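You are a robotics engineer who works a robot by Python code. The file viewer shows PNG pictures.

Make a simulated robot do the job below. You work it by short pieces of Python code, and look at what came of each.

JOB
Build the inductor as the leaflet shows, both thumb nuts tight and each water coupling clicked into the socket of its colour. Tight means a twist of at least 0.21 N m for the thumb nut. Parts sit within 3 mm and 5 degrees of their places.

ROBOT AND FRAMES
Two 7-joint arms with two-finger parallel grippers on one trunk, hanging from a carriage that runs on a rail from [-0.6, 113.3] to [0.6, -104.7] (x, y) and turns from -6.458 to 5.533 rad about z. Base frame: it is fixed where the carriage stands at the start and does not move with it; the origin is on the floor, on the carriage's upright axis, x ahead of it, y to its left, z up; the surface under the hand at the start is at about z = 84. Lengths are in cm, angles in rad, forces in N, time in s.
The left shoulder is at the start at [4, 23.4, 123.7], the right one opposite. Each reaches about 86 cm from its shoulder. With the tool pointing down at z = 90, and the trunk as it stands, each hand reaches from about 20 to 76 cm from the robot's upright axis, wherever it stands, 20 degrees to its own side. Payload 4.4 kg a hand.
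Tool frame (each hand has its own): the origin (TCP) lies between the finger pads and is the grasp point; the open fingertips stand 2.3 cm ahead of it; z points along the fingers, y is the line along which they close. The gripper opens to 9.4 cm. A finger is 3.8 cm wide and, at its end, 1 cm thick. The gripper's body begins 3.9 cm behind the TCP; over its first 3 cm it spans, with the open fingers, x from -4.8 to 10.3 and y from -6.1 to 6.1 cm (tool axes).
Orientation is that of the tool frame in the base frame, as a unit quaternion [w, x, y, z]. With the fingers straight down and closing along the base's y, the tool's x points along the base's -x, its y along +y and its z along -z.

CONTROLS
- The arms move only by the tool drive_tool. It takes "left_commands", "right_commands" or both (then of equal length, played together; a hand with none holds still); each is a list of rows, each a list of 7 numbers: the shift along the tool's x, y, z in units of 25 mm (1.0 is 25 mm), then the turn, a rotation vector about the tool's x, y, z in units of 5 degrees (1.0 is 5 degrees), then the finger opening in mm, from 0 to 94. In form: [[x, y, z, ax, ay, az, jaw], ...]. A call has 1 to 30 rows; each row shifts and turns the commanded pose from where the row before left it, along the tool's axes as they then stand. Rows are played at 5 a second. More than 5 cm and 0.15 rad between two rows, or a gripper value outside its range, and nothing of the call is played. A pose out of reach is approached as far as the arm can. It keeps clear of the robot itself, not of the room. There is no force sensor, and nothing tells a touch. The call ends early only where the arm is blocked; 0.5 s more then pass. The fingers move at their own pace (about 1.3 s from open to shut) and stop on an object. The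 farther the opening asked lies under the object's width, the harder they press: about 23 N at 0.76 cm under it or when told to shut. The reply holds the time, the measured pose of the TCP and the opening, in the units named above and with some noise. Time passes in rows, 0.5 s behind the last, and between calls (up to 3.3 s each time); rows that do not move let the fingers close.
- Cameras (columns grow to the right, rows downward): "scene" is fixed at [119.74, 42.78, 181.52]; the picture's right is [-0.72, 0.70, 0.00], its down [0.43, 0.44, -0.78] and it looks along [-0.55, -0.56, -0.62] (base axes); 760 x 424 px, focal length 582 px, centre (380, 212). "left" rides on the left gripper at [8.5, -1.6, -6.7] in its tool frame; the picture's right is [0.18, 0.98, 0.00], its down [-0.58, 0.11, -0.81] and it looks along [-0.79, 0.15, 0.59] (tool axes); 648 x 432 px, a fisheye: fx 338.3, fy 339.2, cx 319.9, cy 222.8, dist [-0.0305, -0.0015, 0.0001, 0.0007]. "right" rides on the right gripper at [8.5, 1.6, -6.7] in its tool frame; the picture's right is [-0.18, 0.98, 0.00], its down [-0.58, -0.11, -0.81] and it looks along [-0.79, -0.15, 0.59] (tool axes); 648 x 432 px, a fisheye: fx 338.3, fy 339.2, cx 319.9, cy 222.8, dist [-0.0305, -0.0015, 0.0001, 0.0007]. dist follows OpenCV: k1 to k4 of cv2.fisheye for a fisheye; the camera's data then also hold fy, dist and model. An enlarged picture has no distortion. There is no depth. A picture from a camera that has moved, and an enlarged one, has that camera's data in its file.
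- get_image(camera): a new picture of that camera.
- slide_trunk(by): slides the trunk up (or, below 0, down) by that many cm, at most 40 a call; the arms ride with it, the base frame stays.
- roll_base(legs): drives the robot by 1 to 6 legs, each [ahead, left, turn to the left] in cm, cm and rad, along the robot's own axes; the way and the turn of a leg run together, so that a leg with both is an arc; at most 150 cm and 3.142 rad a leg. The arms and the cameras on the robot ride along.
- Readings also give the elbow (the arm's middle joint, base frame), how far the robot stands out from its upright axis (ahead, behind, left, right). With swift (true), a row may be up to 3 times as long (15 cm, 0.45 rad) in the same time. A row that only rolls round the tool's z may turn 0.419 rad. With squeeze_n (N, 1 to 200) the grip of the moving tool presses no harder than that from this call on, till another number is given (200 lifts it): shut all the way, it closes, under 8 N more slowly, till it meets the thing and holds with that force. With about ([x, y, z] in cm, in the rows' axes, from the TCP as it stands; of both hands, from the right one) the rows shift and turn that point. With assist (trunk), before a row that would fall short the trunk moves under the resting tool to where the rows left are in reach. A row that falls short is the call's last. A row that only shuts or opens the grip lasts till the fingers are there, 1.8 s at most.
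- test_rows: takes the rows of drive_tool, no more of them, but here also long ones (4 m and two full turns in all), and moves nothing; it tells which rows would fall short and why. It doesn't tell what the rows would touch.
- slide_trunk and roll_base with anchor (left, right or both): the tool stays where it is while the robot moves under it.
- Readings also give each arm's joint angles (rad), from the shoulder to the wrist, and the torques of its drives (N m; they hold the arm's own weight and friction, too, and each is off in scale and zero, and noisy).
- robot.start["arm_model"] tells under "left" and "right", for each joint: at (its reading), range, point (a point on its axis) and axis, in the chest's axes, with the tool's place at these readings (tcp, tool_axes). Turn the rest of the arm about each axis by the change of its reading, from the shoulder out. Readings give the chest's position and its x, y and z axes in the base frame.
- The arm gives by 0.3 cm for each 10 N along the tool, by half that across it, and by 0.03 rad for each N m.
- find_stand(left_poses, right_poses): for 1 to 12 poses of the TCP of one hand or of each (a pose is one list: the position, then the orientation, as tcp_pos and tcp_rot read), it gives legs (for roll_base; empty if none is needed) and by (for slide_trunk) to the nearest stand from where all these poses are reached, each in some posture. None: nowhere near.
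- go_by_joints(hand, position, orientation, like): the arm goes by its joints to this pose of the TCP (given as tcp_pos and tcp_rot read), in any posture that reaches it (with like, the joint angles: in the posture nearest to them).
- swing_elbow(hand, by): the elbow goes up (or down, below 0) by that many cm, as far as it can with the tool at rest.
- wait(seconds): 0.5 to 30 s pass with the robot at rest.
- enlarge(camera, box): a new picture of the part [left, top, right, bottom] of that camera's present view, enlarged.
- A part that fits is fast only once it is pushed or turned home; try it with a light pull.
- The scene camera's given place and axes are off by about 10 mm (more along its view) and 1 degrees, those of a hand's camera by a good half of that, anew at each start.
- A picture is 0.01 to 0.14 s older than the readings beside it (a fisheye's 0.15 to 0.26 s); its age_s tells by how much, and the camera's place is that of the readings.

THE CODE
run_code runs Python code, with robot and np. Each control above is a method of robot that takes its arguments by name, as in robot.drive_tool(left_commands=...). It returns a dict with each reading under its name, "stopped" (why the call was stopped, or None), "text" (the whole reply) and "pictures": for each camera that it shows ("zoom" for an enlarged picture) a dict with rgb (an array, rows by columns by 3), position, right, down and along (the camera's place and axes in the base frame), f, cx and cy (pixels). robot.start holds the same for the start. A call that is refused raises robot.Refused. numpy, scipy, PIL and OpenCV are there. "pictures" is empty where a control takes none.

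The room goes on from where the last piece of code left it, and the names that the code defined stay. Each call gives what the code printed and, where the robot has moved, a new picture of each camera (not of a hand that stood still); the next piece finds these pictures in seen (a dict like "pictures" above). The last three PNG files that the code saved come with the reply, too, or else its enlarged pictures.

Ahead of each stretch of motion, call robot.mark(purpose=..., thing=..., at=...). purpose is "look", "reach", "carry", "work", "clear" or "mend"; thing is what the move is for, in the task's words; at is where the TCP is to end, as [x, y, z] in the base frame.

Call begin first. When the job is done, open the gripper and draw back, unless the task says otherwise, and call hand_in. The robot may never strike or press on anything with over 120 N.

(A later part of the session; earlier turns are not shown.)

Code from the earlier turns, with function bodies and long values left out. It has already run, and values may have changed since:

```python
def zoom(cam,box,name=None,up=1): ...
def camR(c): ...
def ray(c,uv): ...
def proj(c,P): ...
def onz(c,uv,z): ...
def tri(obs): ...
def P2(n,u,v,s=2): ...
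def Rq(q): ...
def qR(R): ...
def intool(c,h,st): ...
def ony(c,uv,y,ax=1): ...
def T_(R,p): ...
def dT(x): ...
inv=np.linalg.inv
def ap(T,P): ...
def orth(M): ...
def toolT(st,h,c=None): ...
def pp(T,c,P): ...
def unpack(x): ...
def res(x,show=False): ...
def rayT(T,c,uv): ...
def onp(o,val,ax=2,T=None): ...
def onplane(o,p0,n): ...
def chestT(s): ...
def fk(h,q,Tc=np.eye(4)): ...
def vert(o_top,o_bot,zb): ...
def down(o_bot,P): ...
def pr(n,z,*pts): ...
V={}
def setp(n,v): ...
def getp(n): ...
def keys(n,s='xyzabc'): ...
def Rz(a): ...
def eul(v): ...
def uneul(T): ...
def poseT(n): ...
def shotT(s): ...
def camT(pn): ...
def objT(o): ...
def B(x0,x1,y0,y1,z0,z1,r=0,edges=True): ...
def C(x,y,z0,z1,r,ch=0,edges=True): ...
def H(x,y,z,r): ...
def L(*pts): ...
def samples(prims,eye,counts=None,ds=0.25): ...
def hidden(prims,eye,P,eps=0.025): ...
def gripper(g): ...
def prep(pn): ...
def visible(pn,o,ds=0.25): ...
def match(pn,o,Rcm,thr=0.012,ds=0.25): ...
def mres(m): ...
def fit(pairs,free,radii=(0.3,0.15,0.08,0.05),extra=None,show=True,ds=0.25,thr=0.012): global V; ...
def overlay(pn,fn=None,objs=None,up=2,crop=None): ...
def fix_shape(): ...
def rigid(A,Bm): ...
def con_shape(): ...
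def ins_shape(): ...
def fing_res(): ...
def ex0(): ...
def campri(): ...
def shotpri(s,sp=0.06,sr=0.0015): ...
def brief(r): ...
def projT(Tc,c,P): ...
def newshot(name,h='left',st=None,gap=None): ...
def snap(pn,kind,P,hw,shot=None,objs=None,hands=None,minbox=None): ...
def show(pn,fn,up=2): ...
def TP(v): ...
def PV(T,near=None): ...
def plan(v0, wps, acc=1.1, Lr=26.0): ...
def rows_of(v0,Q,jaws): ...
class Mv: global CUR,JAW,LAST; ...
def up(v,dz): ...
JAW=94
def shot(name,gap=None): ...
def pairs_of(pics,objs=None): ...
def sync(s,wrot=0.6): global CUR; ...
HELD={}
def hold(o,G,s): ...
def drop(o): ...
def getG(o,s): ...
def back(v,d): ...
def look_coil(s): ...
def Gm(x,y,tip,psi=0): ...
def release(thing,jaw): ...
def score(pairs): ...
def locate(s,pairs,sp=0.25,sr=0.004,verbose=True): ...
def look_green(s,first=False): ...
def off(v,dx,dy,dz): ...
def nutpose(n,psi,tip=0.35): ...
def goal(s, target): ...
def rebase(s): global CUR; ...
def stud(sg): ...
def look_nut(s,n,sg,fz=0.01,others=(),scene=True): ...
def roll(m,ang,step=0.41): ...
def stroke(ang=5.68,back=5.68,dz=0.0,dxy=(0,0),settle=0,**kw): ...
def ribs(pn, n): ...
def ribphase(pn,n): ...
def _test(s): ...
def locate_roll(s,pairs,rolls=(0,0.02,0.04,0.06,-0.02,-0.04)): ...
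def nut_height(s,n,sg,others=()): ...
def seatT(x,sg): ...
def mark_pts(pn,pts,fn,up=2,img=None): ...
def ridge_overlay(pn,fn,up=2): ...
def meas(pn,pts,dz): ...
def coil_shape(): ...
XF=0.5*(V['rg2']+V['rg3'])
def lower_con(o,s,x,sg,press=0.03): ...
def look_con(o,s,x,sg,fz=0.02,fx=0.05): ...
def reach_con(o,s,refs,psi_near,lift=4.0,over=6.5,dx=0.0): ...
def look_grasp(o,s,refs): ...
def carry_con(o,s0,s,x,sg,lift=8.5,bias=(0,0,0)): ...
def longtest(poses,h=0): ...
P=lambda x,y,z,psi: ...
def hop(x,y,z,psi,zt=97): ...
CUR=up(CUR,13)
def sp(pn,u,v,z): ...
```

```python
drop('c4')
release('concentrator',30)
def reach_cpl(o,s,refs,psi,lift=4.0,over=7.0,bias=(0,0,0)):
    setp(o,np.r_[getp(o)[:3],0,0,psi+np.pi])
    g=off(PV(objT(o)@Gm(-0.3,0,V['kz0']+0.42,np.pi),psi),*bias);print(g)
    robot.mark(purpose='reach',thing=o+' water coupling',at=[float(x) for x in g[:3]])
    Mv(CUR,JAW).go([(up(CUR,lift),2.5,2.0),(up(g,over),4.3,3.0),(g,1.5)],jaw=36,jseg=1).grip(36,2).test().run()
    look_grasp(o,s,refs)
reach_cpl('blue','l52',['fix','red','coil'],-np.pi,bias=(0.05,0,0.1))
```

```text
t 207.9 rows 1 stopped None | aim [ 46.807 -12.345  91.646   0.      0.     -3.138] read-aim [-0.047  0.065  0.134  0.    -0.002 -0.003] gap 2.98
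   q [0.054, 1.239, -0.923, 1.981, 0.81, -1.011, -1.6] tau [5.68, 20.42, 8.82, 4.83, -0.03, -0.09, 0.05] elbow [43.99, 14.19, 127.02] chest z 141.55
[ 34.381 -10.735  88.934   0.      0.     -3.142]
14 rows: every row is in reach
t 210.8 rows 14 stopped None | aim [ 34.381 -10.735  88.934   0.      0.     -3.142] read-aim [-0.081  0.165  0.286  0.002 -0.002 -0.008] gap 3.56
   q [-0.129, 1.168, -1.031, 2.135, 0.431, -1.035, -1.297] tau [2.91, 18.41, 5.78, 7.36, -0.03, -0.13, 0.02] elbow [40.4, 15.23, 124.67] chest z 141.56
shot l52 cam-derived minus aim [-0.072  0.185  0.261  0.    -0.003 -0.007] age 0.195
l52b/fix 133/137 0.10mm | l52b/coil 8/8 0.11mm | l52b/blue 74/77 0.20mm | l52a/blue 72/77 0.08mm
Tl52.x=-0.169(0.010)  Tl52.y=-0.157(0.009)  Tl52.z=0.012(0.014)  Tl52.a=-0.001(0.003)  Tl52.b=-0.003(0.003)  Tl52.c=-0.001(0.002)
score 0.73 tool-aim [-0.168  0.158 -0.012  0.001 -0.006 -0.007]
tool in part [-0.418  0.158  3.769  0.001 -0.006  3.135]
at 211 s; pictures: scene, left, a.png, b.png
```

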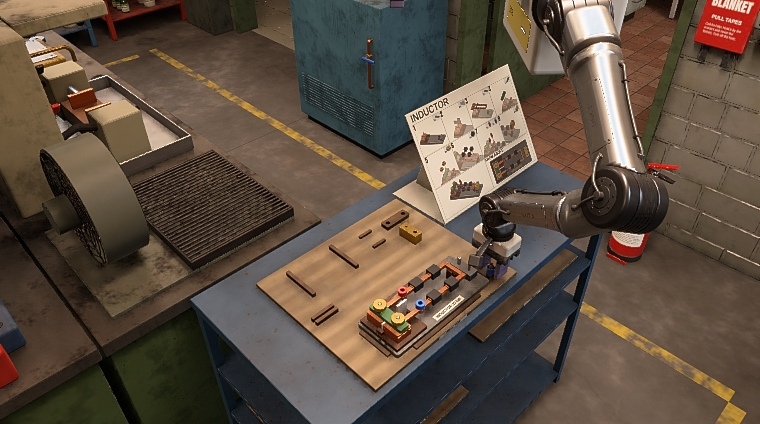

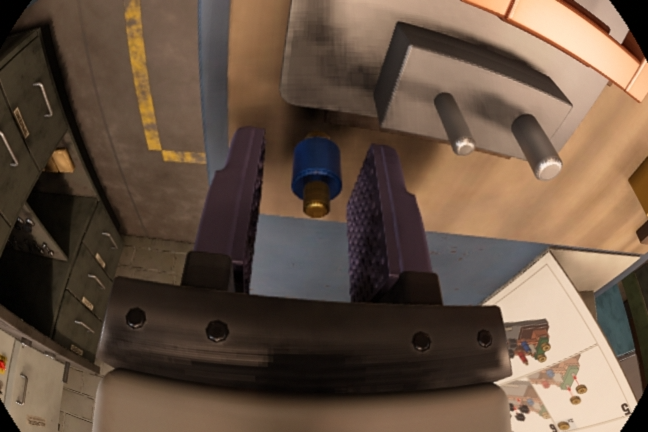

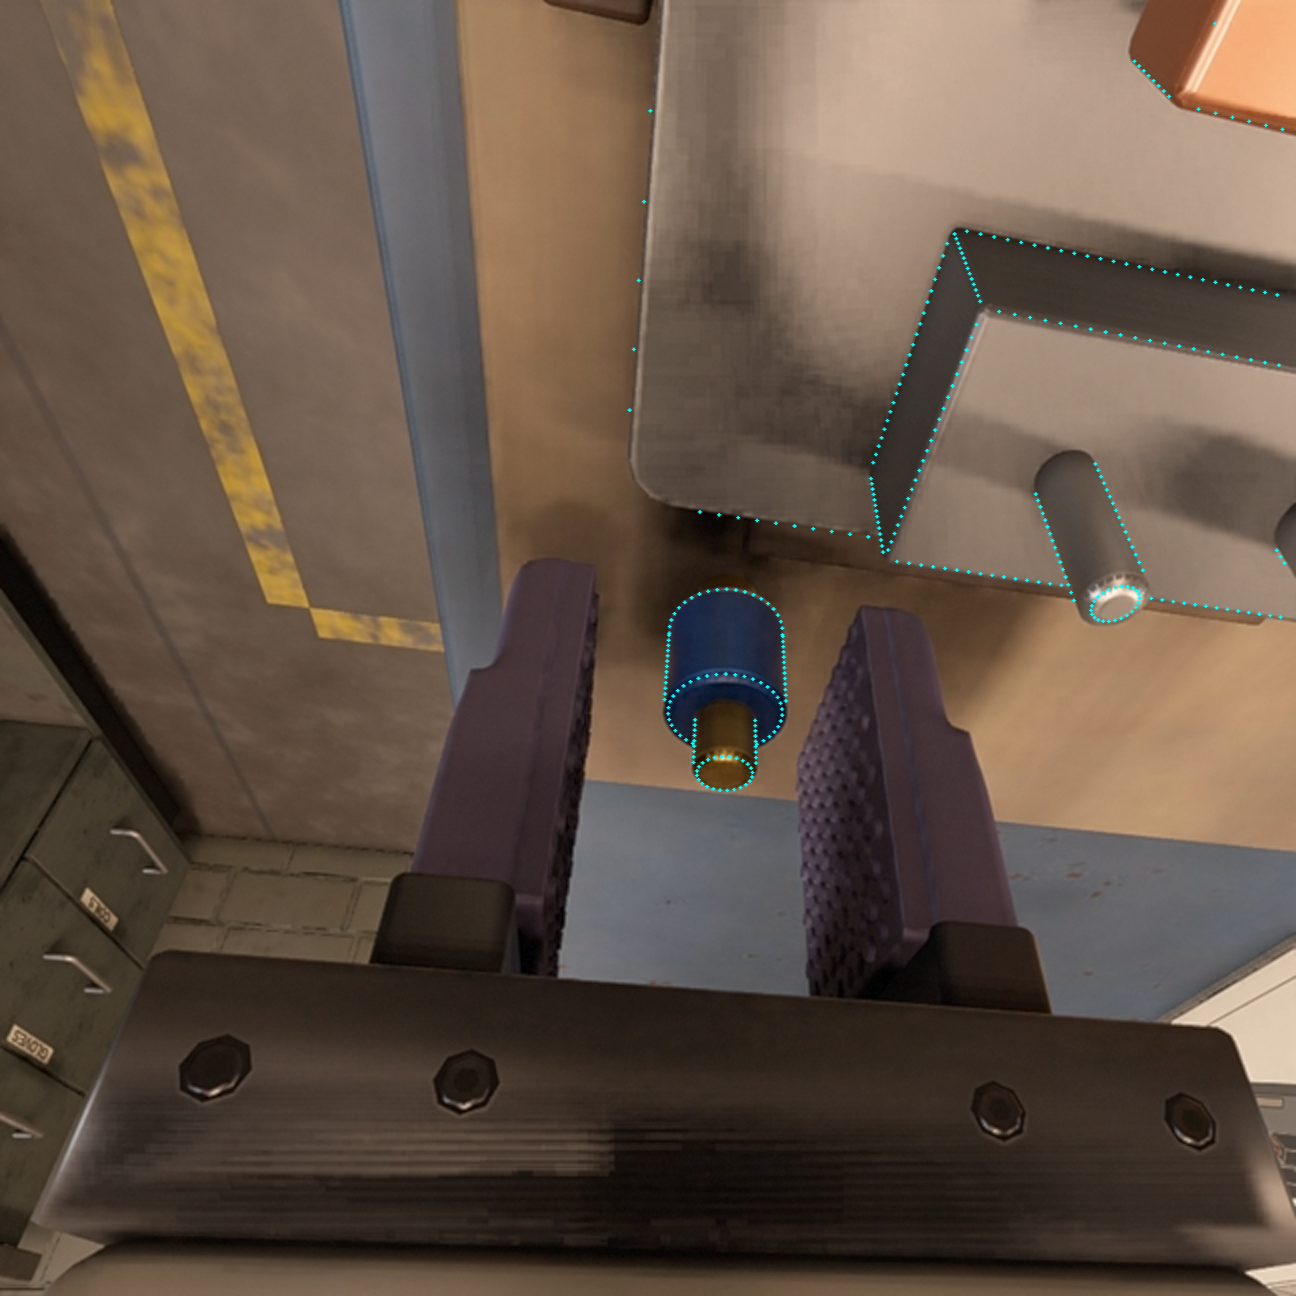

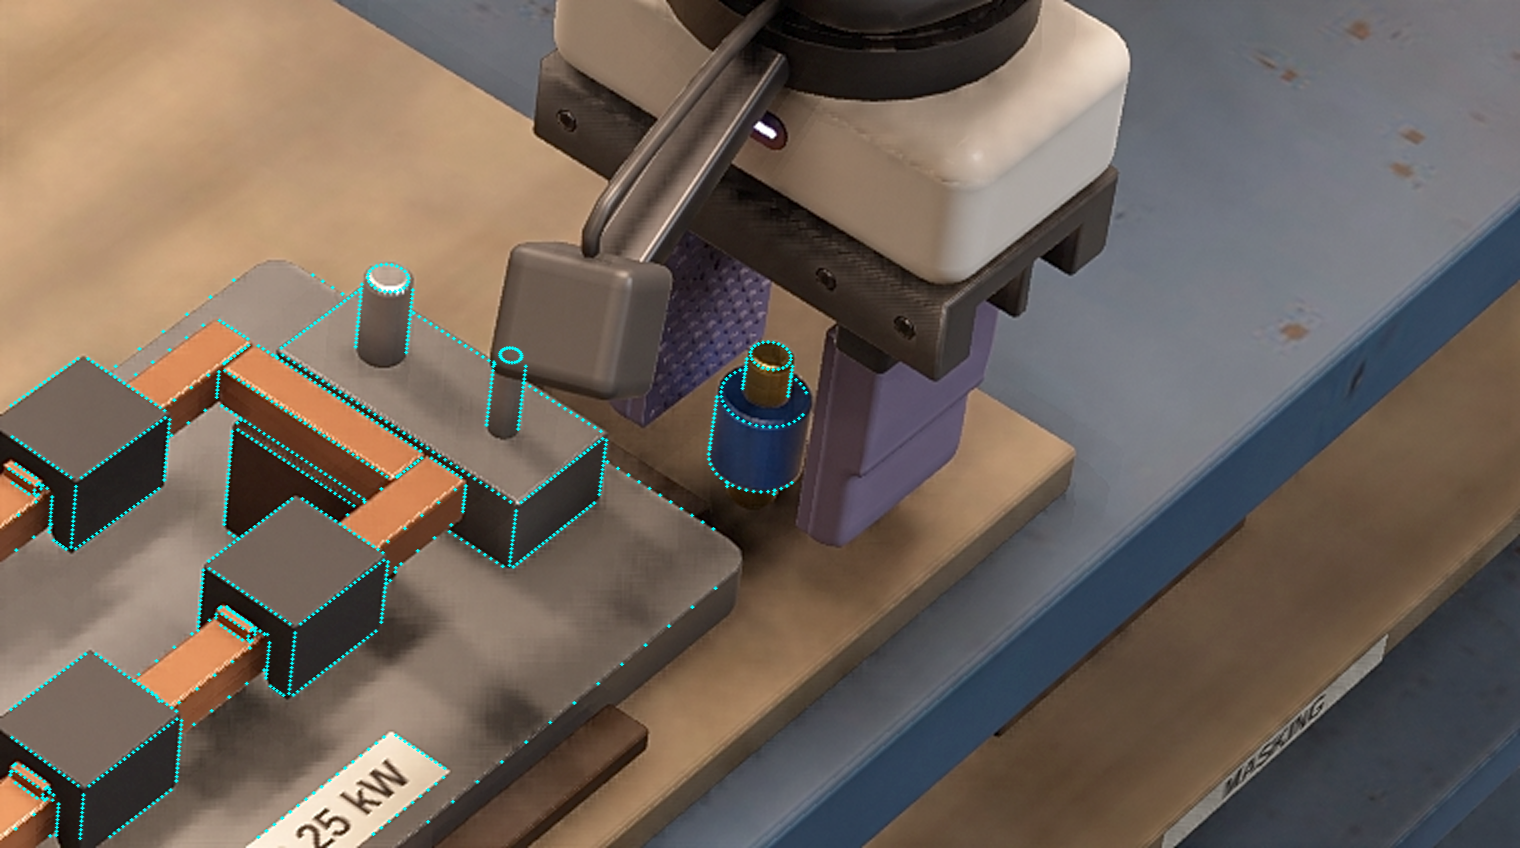

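```python
s='l52'
fit([(s+'a','blue'),(s+'b','blue'),('s'+s,'blue'),(s+'b','fix'),('s48c','blue'),('sl50','blue')],dict(shotpri(s,0.3,0.004),**{'blue.x':0.05,'blue.y':0.05,'kr':0.02,'kz0':0.03,'kz1':0.03,'kz2':0.03,'kr1':0.02}),(0.05,0.04))
gv=PV(getG('blue',s),np.pi);print(gv)
rebase(s)
m=Mv(CUR,JAW);m.Q.append(off(CUR,0.05,-gv[1],-0.15));m.J.append(27);m.jaw=27;m.grip(27,1).grip(0).run(squeeze_n=200)
s='l53';shot(s);c=objT('blue')[:3,3]
snap(s+'a','left',c+[0,0,1.8],2.5,s);snap(s+'b','left',c+[2,-2,1],8,s);snap('s'+s,'scene',c+[0,0,2],5,hands=[s])
locate(s,pairs_of([s+'b'],['fix','coil']))
fit([(s+'a','blue'),(s+'b','blue'),('s'+s,'blue')],{'blue.x':0.08,'blue.y':0.1,'blue.z':0.01,'blue.a':0.02,'blue.b':0.02},(0.15,0.08,0.04))
print('tool in part',PV(getG('blue',s),np.pi))
overlay(s+'a','a.png');overlay('s'+s,'b.png')
```

```text
l52a/blue 73/79 0.07mm | l52b/blue 76/79 0.14mm | sl52/blue 69/69 0.16mm | l52b/fix 135/137 0.12mm | s48c/blue 82/82 0.13mm | sl50/blue 81/82 0.11mm
Tl52.x=-0.169(0.014)  Tl52.y=-0.160(0.013)  Tl52.z=-0.002(0.019)  Tl52.a=-0.000(0.003)  Tl52.b=-0.004(0.003)  Tl52.c=-0.001(0.002)  blue.x=34.605(0.017)  blue.y=-10.733(0.011)  kr=0.893(0.006)  kz0=0.953(0.020)  kz1=2.654(0.019)  kz2=3.716(0.017)  kr1=0.444(0.006)
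[-0.392  0.159  3.783  0.    -0.007  3.135]
t 211.8 rows 3 stopped None | aim [ 34.263 -10.733  88.786   0.      0.     -3.142] read-aim [ 0.097  0.073  0.264  0.002 -0.002 -0.008] gap 1.65
   q [-0.124, 1.159, -1.031, 2.128, 0.435, -1.038, -1.302] tau [2.48, 17.15, 5.2, 6.83, 0.03, -0.1, -0.12] elbow [40.78, 15.14, 124.16] chest z 141.56
shot l53 cam-derived minus aim [ 0.121 -0.017  0.27  -0.001 -0.001 -0.007] age 0.198
l53b/fix 240/244 0.12mm | l53b/coil 44/44 0.33mm
Tl53.x=0.024(0.009)  Tl53.y=0.077(0.014)  Tl53.z=0.070(0.019)  Tl53.a=-0.001(0.002)  Tl53.b=-0.002(0.002)  Tl53.c=0.001(0.002)
score 0.72 tool-aim [ 0.024 -0.077 -0.07   0.001 -0.002 -0.007]
l53a/blue 50/53 0.08mm | l53b/blue 53/53 0.14mm | sl53/blue 30/30 0.24mm
blue.x=34.581(0.028)  blue.y=-10.768(0.028)  blue.z=85.152(0.010)  blue.a=0.011(0.009)  blue.b=0.015(0.009)
tool in part [-0.346 -0.001  3.56   0.012  0.012  3.134]
at 212 s; pictures: scene, left, a.png, b.png
```

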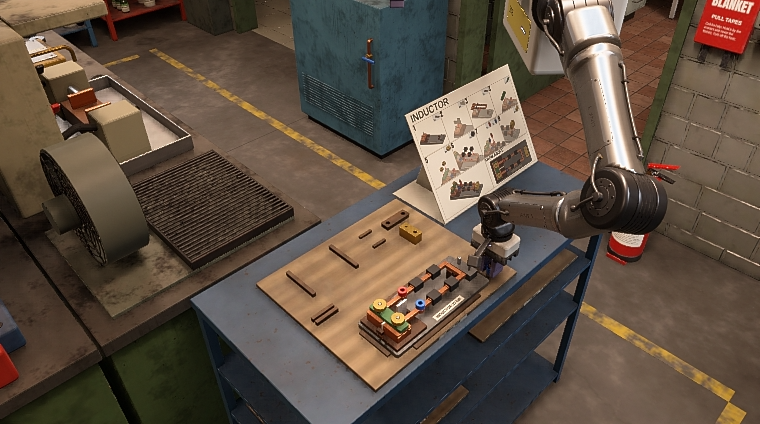

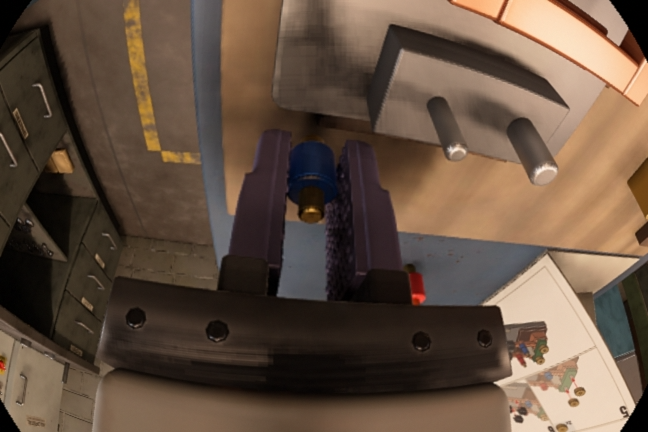

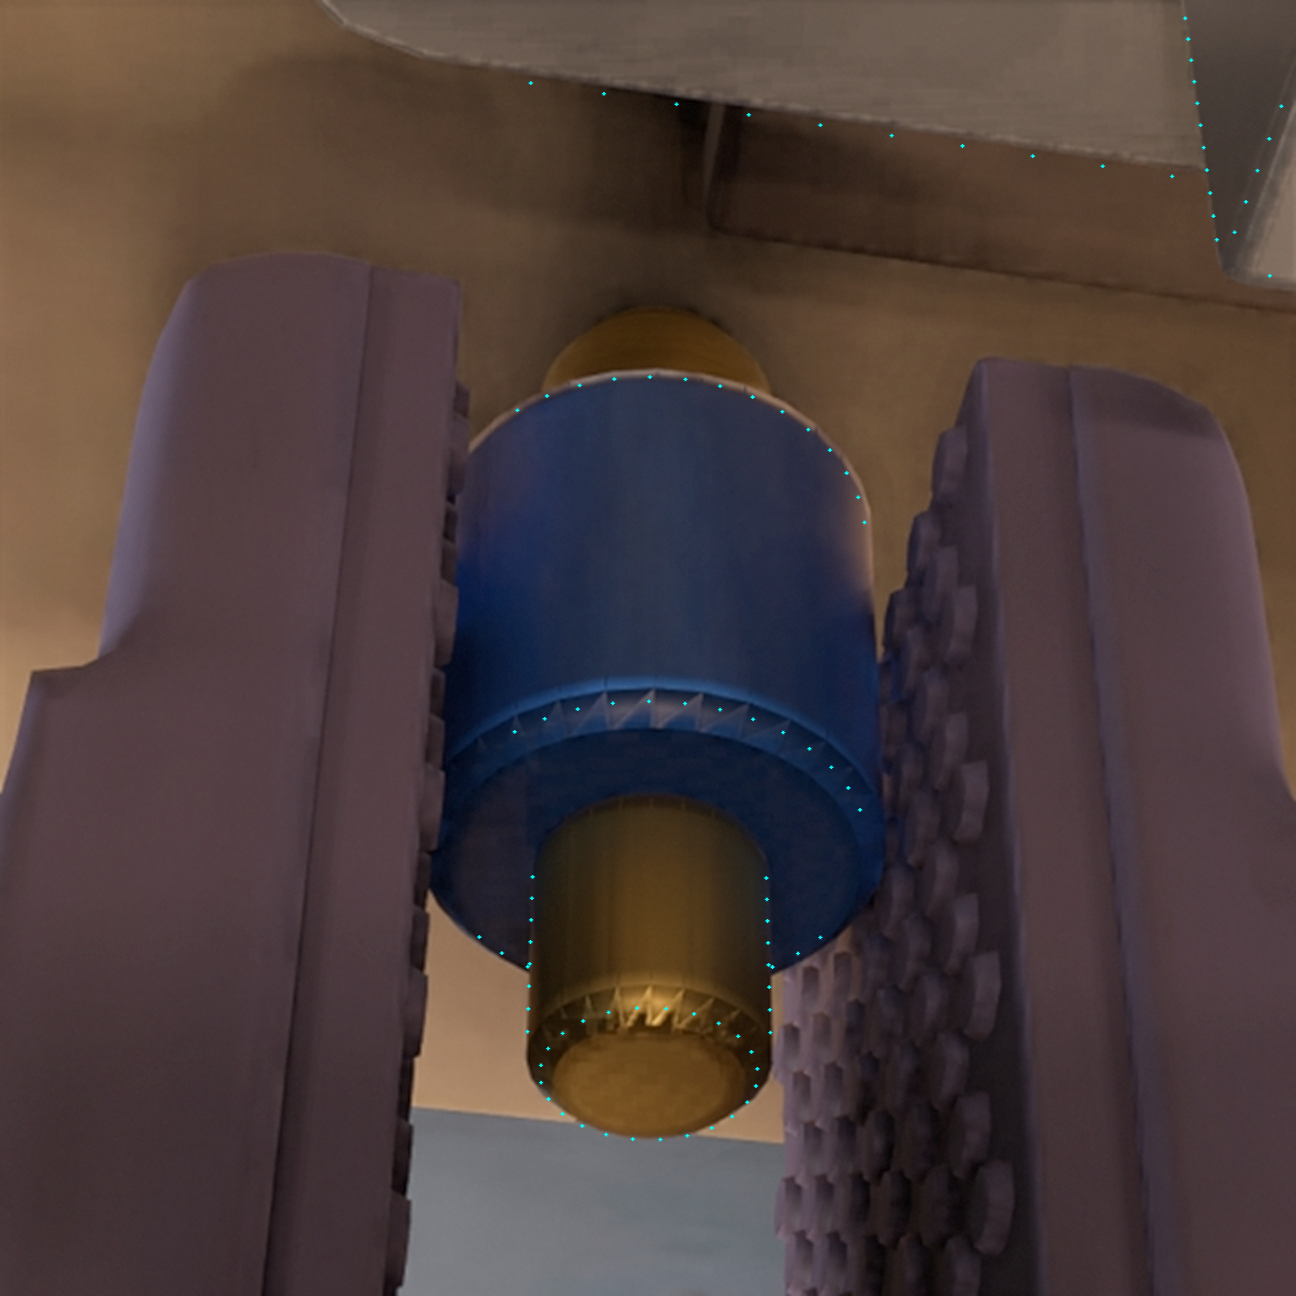

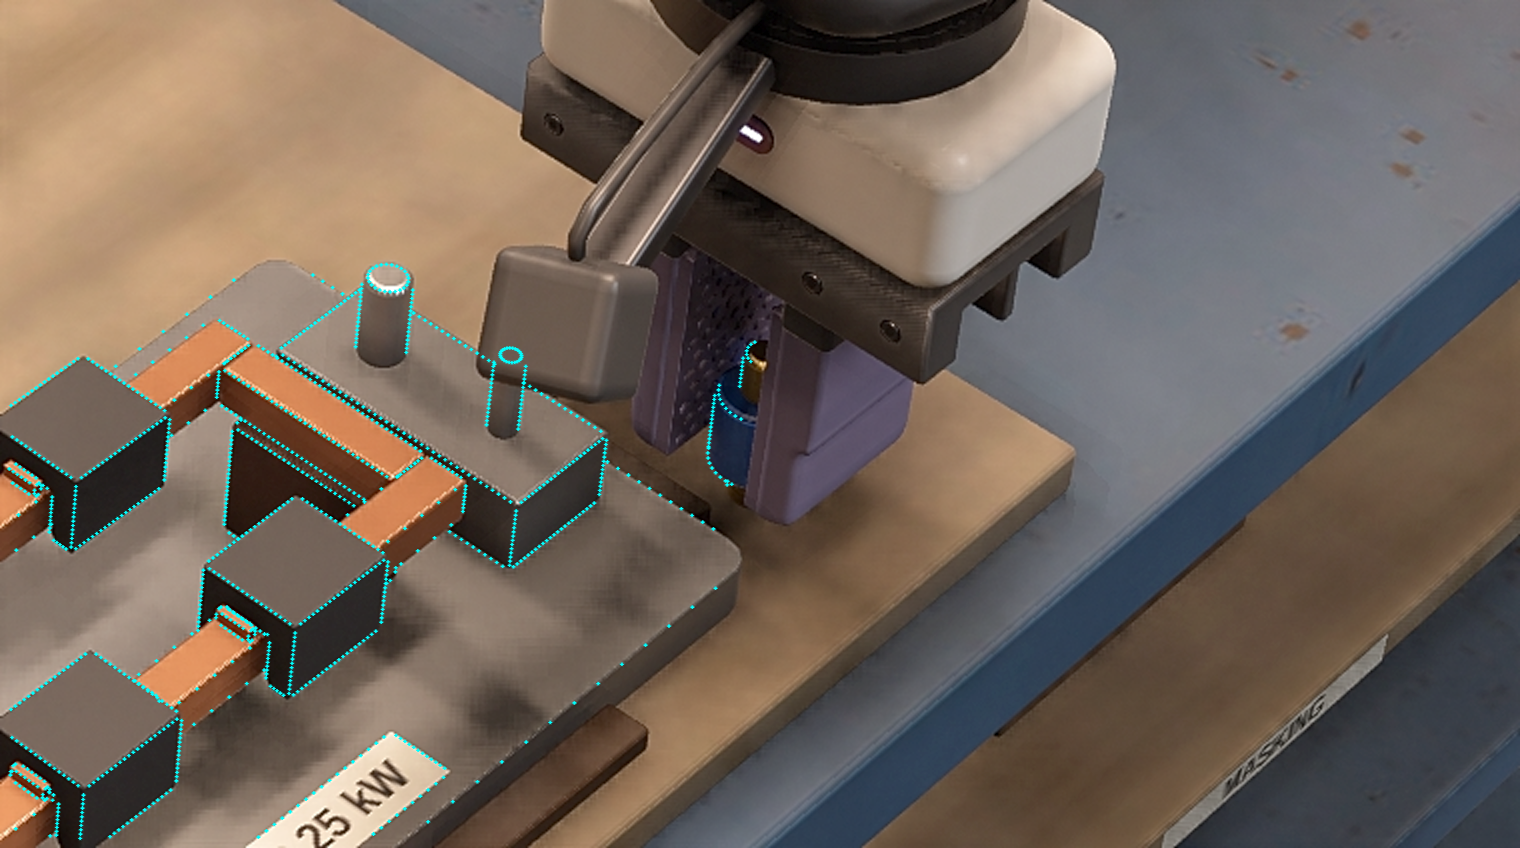

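```python
def sockT(sg): return objT('coil')@T_(np.eye(3),[V['skx'],sg*V['sy'],V['skz']])
def look_cpl(o,s,sg,fz=0.02,fx=0.06,ft=0.01):
    shot(s);HELD['s']=s;c=sockT(sg)[:3,3];h=objT(o)[2,3]-c[2]
    snap(s+'a','left',c+[0,0,1.2+h*0.6],3,s);snap(s+'b','left',c+[0,-sg,0],9,s);snap('s'+s,'scene',c+[0,0,1],5,hands=[s])
    locate(s,pairs_of([s+'b'],['fix','coil','ins','green','nut1','nut2','c2','c3'])+pairs_of([s+'a'],['coil']),verbose=False)
    fit([(s+'a',o),(s+'b',o),('s'+s,o)],{o+'.x':fx,o+'.y':0.05,o+'.z':fz,o+'.b':ft,o+'.a':ft},(0.15,0.08,0.04))
    d=uneul(inv(sockT(sg))@objT(o));print('spigot end vs socket mouth',d)
    overlay(s+'a','a.png');overlay('s'+s,'b.png');return d
def carry_cpl(o,s0,s,sg,lift,bias=(0,0,0),G=None):
    if G is None:
        gv=PV(getG(o,s0),np.pi);G=TP([gv[0],0,gv[2],0,0,np.pi])
    rebase(s0)
    p=PV(sockT(sg)@G,-3.1);p[3:5]=0;p=off(p,*bias);print(p)
    robot.mark(purpose='carry',thing=o+' water coupling',at=[float(x_) for x_ in up(p,-0.95)[:3]])
    Mv(CUR,JAW).go([(up(CUR,lift),3,3.5),(up(p,3.6),4.3,1.3),(up(p,1.0),1.1)]).grip(0,2).test().run()
    shot(s);hold(o,G,s);return look_cpl(o,s,sg)
carry_cpl('blue','l53','l54',1,9.0,bias=(-0.15,0.08,-0.15),G=TP([-0.34,0,3.58,0,0,np.pi]))
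```

```text
[ 56.285 -12.218  94.763   0.      0.     -3.138]
16 rows: every row is in reach
t 215.1 rows 16 stopped None | aim [ 56.285 -12.218  95.763   0.      0.     -3.138] read-aim [ 0.335 -0.192  0.067 -0.    -0.002 -0.001] gap 1.65
   q [0.197, 1.281, -0.85, 1.822, 1.079, -1.061, -1.874] tau [8.63, 22.09, 11.2, 3.92, 0.0, -0.1, 0.01] elbow [45.55, 13.19, 129.25] chest z 141.56
shot l54 cam-derived minus aim [ 0.106 -0.086  0.306  0.001 -0.003 -0.001] age 0.175
shot l54 cam-derived minus aim [ 0.106 -0.086  0.306  0.001 -0.003 -0.001] age 0.175
score 0.83 tool-aim [ 0.158 -0.107 -0.01   0.002 -0.006 -0.003]
l54a/blue 50/52 0.07mm | l54b/blue 52/52 0.13mm | sl54/blue 17/17 0.14mm
blue.x=-0.321(0.023)  blue.y=-0.007(0.023)  blue.z=-3.582(0.017)  blue.b=0.002(0.007)  blue.a=0.002(0.007)
spigot end vs socket mouth [-0.032 -0.021  0.836  0.002  0.008 -0.003]
at 215 s; pictures: scene, left, a.png, b.png
```

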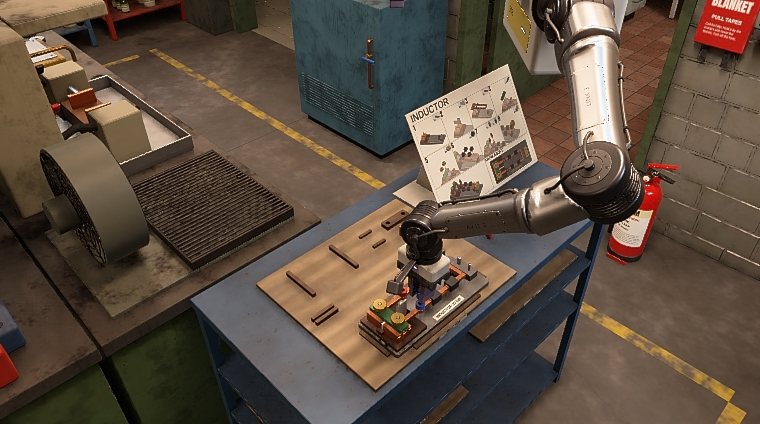

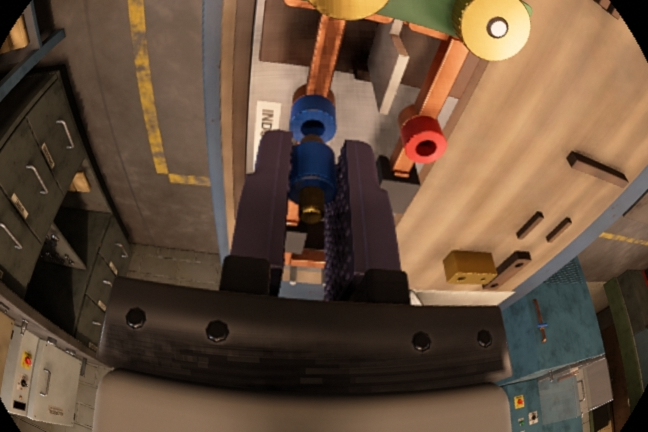

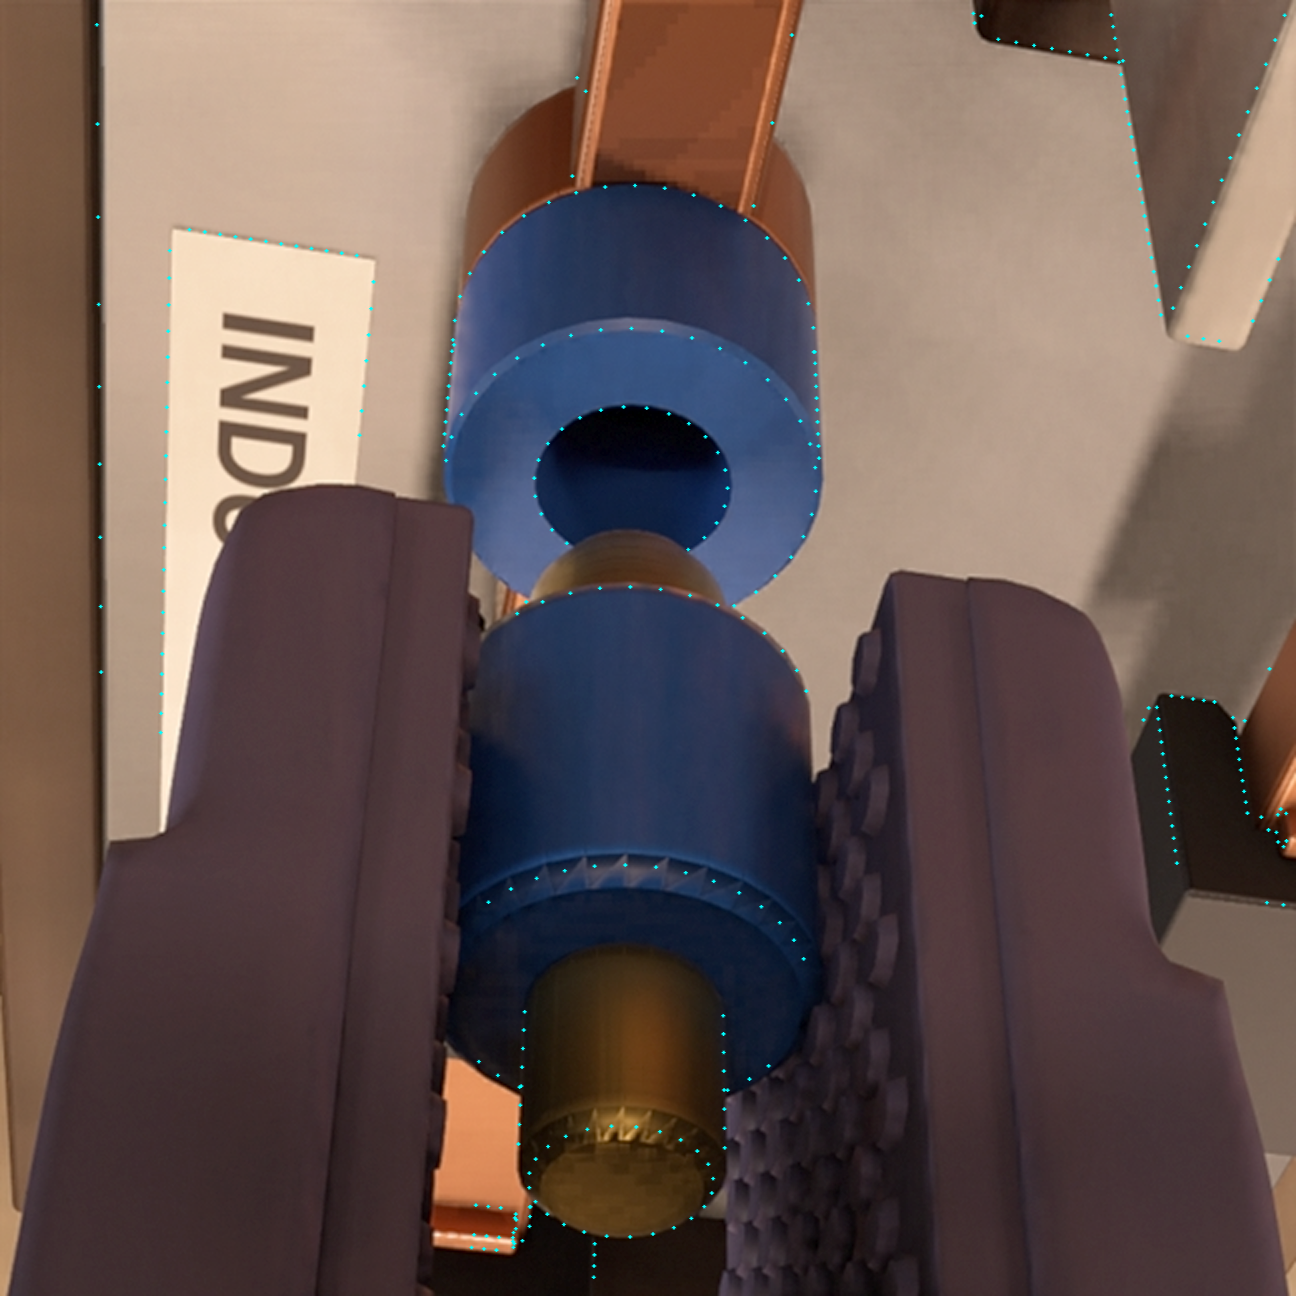

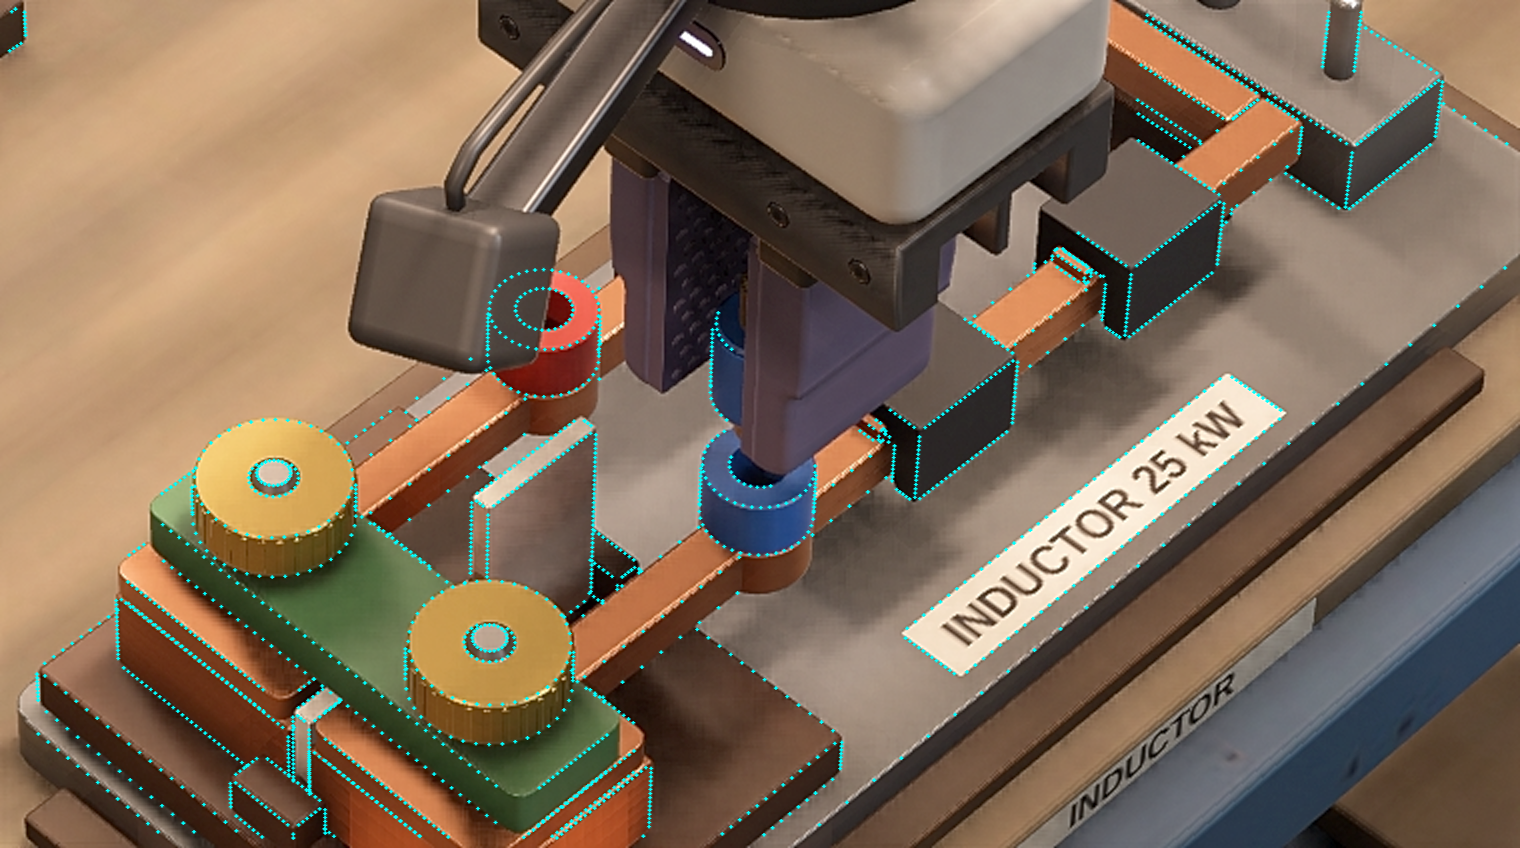

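```python
def lower_cpl(o,s,sg,depth):
    d=objT(o)[:3,3]-sockT(sg)[:3,3];print('offset',d);rebase(s)
    p=off(CUR,-d[0],-d[1],-d[2])
    return Mv(CUR,JAW).go([(up(p,0.15),0.5,0.15),(up(p,-depth),0.4)],acc=0.5).grip(0,2).test().run()
lower_cpl('blue','l54',1,0.6)
look_cpl('blue','l55',1,fz=0.03,fx=0.02)
```

```text
offset [-0.031 -0.02   0.837]
7 rows: every row is in reach
t 216.6 rows 7 stopped None | aim [ 56.474 -12.306  94.316   0.      0.     -3.138] read-aim [-0.034 -0.044  0.334  0.002 -0.002 -0.001] gap 1.65
   q [0.192, 1.258, -0.857, 1.794, 1.063, -1.045, -1.883] tau [6.86, 22.06, 9.31, 1.85, -0.16, -0.45, -0.04] elbow [45.41, 13.08, 128.38] chest z 141.56
shot l55 cam-derived minus aim [ 0.008 -0.048  0.437  0.001 -0.001 -0.003] age 0.18
score 0.83 tool-aim [-0.018 -0.038  0.227  0.002 -0.005 -0.002]
l55a/blue 50/52 0.09mm | l55b/blue 51/52 0.12mm | sl55/blue 17/17 0.14mm
blue.x=-0.325(0.016)  blue.y=-0.015(0.023)  blue.z=-3.592(0.020)  blue.b=0.003(0.007)  blue.a=0.002(0.007)
spigot end vs socket mouth [-0.009 -0.028 -0.384  0.003  0.007 -0.002]
at 217 s; pictures: scene, left, a.png, b.png
```

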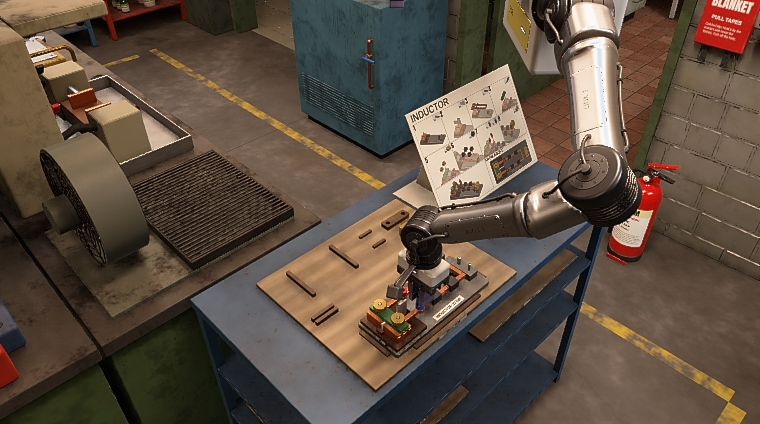

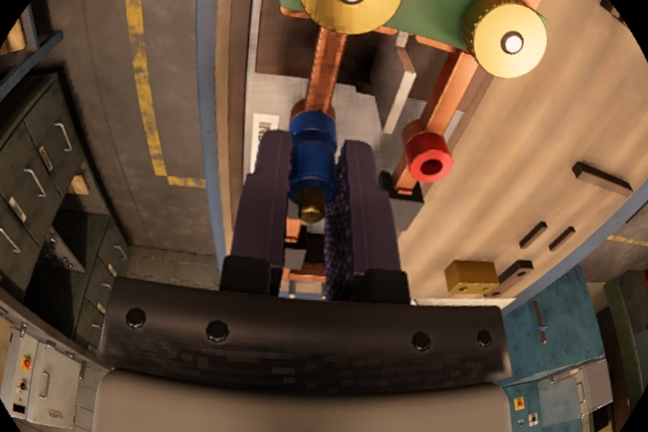

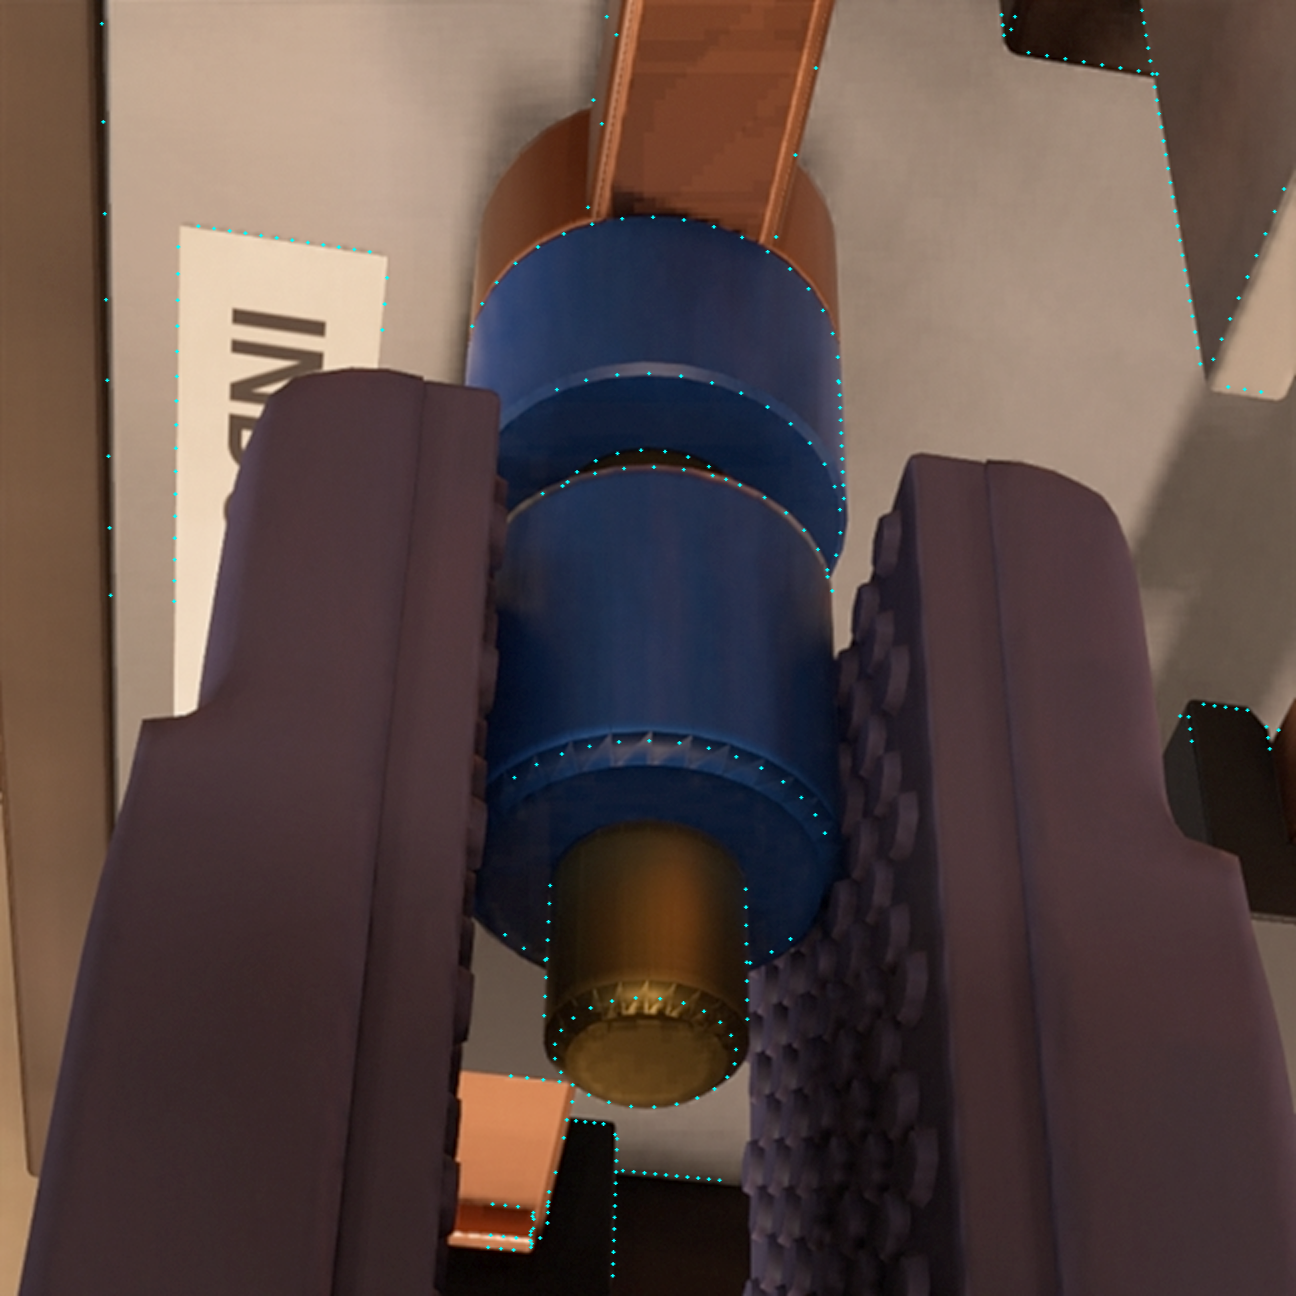

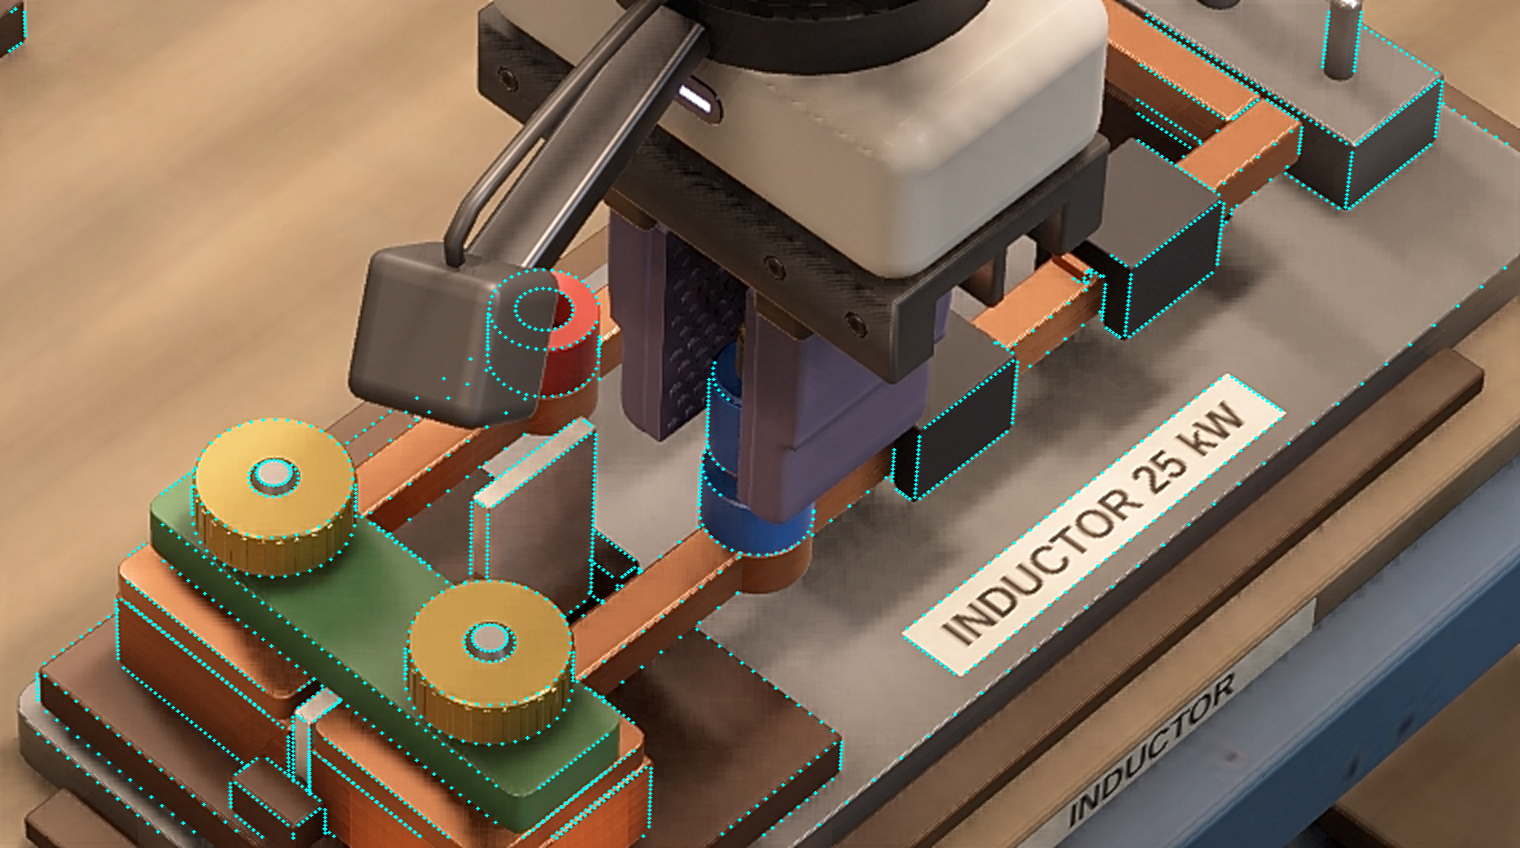

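```python
p=up(CUR,-0.85)
robot.mark(purpose='work',thing='blue water coupling',at=[float(CUR[0]),float(CUR[1]),93.97])
Mv(CUR,JAW).go([(p,0.3)],acc=0.4).grip(0,2).test().run()
look_cpl('blue','l56',1,fz=0.15,fx=0.02)
```

```text
6 rows: every row is in reach
t 217.9 rows 6 stopped None | aim [ 56.474 -12.306  93.466   0.      0.     -3.138] read-aim [ 0.086 -0.144  0.474 -0.002 -0.002 -0.001] gap 1.65
   q [0.194, 1.244, -0.862, 1.778, 1.056, -1.045, -1.887] tau [6.64, 18.59, 7.95, 1.6, -0.17, 0.43, -0.05] elbow [45.43, 12.41, 127.97] chest z 141.56
shot l56 cam-derived minus aim [ 0.065 -0.068  0.813 -0.003 -0.    -0.002] age 0.184
score 0.84 tool-aim [-0.016 -0.042  0.506 -0.    -0.006 -0.002]
l56a/blue 50/52 0.10mm | l56b/blue 52/52 0.12mm | sl56/blue 17/17 0.15mm
blue.x=-0.327(0.017)  blue.y=-0.010(0.023)  blue.z=-3.588(0.026)  blue.b=0.003(0.008)  blue.a=0.001(0.007)
spigot end vs socket mouth [-0.008 -0.029 -0.95   0.004  0.008 -0.002]
at 218 s; pictures: scene, left, a.png, b.png
```

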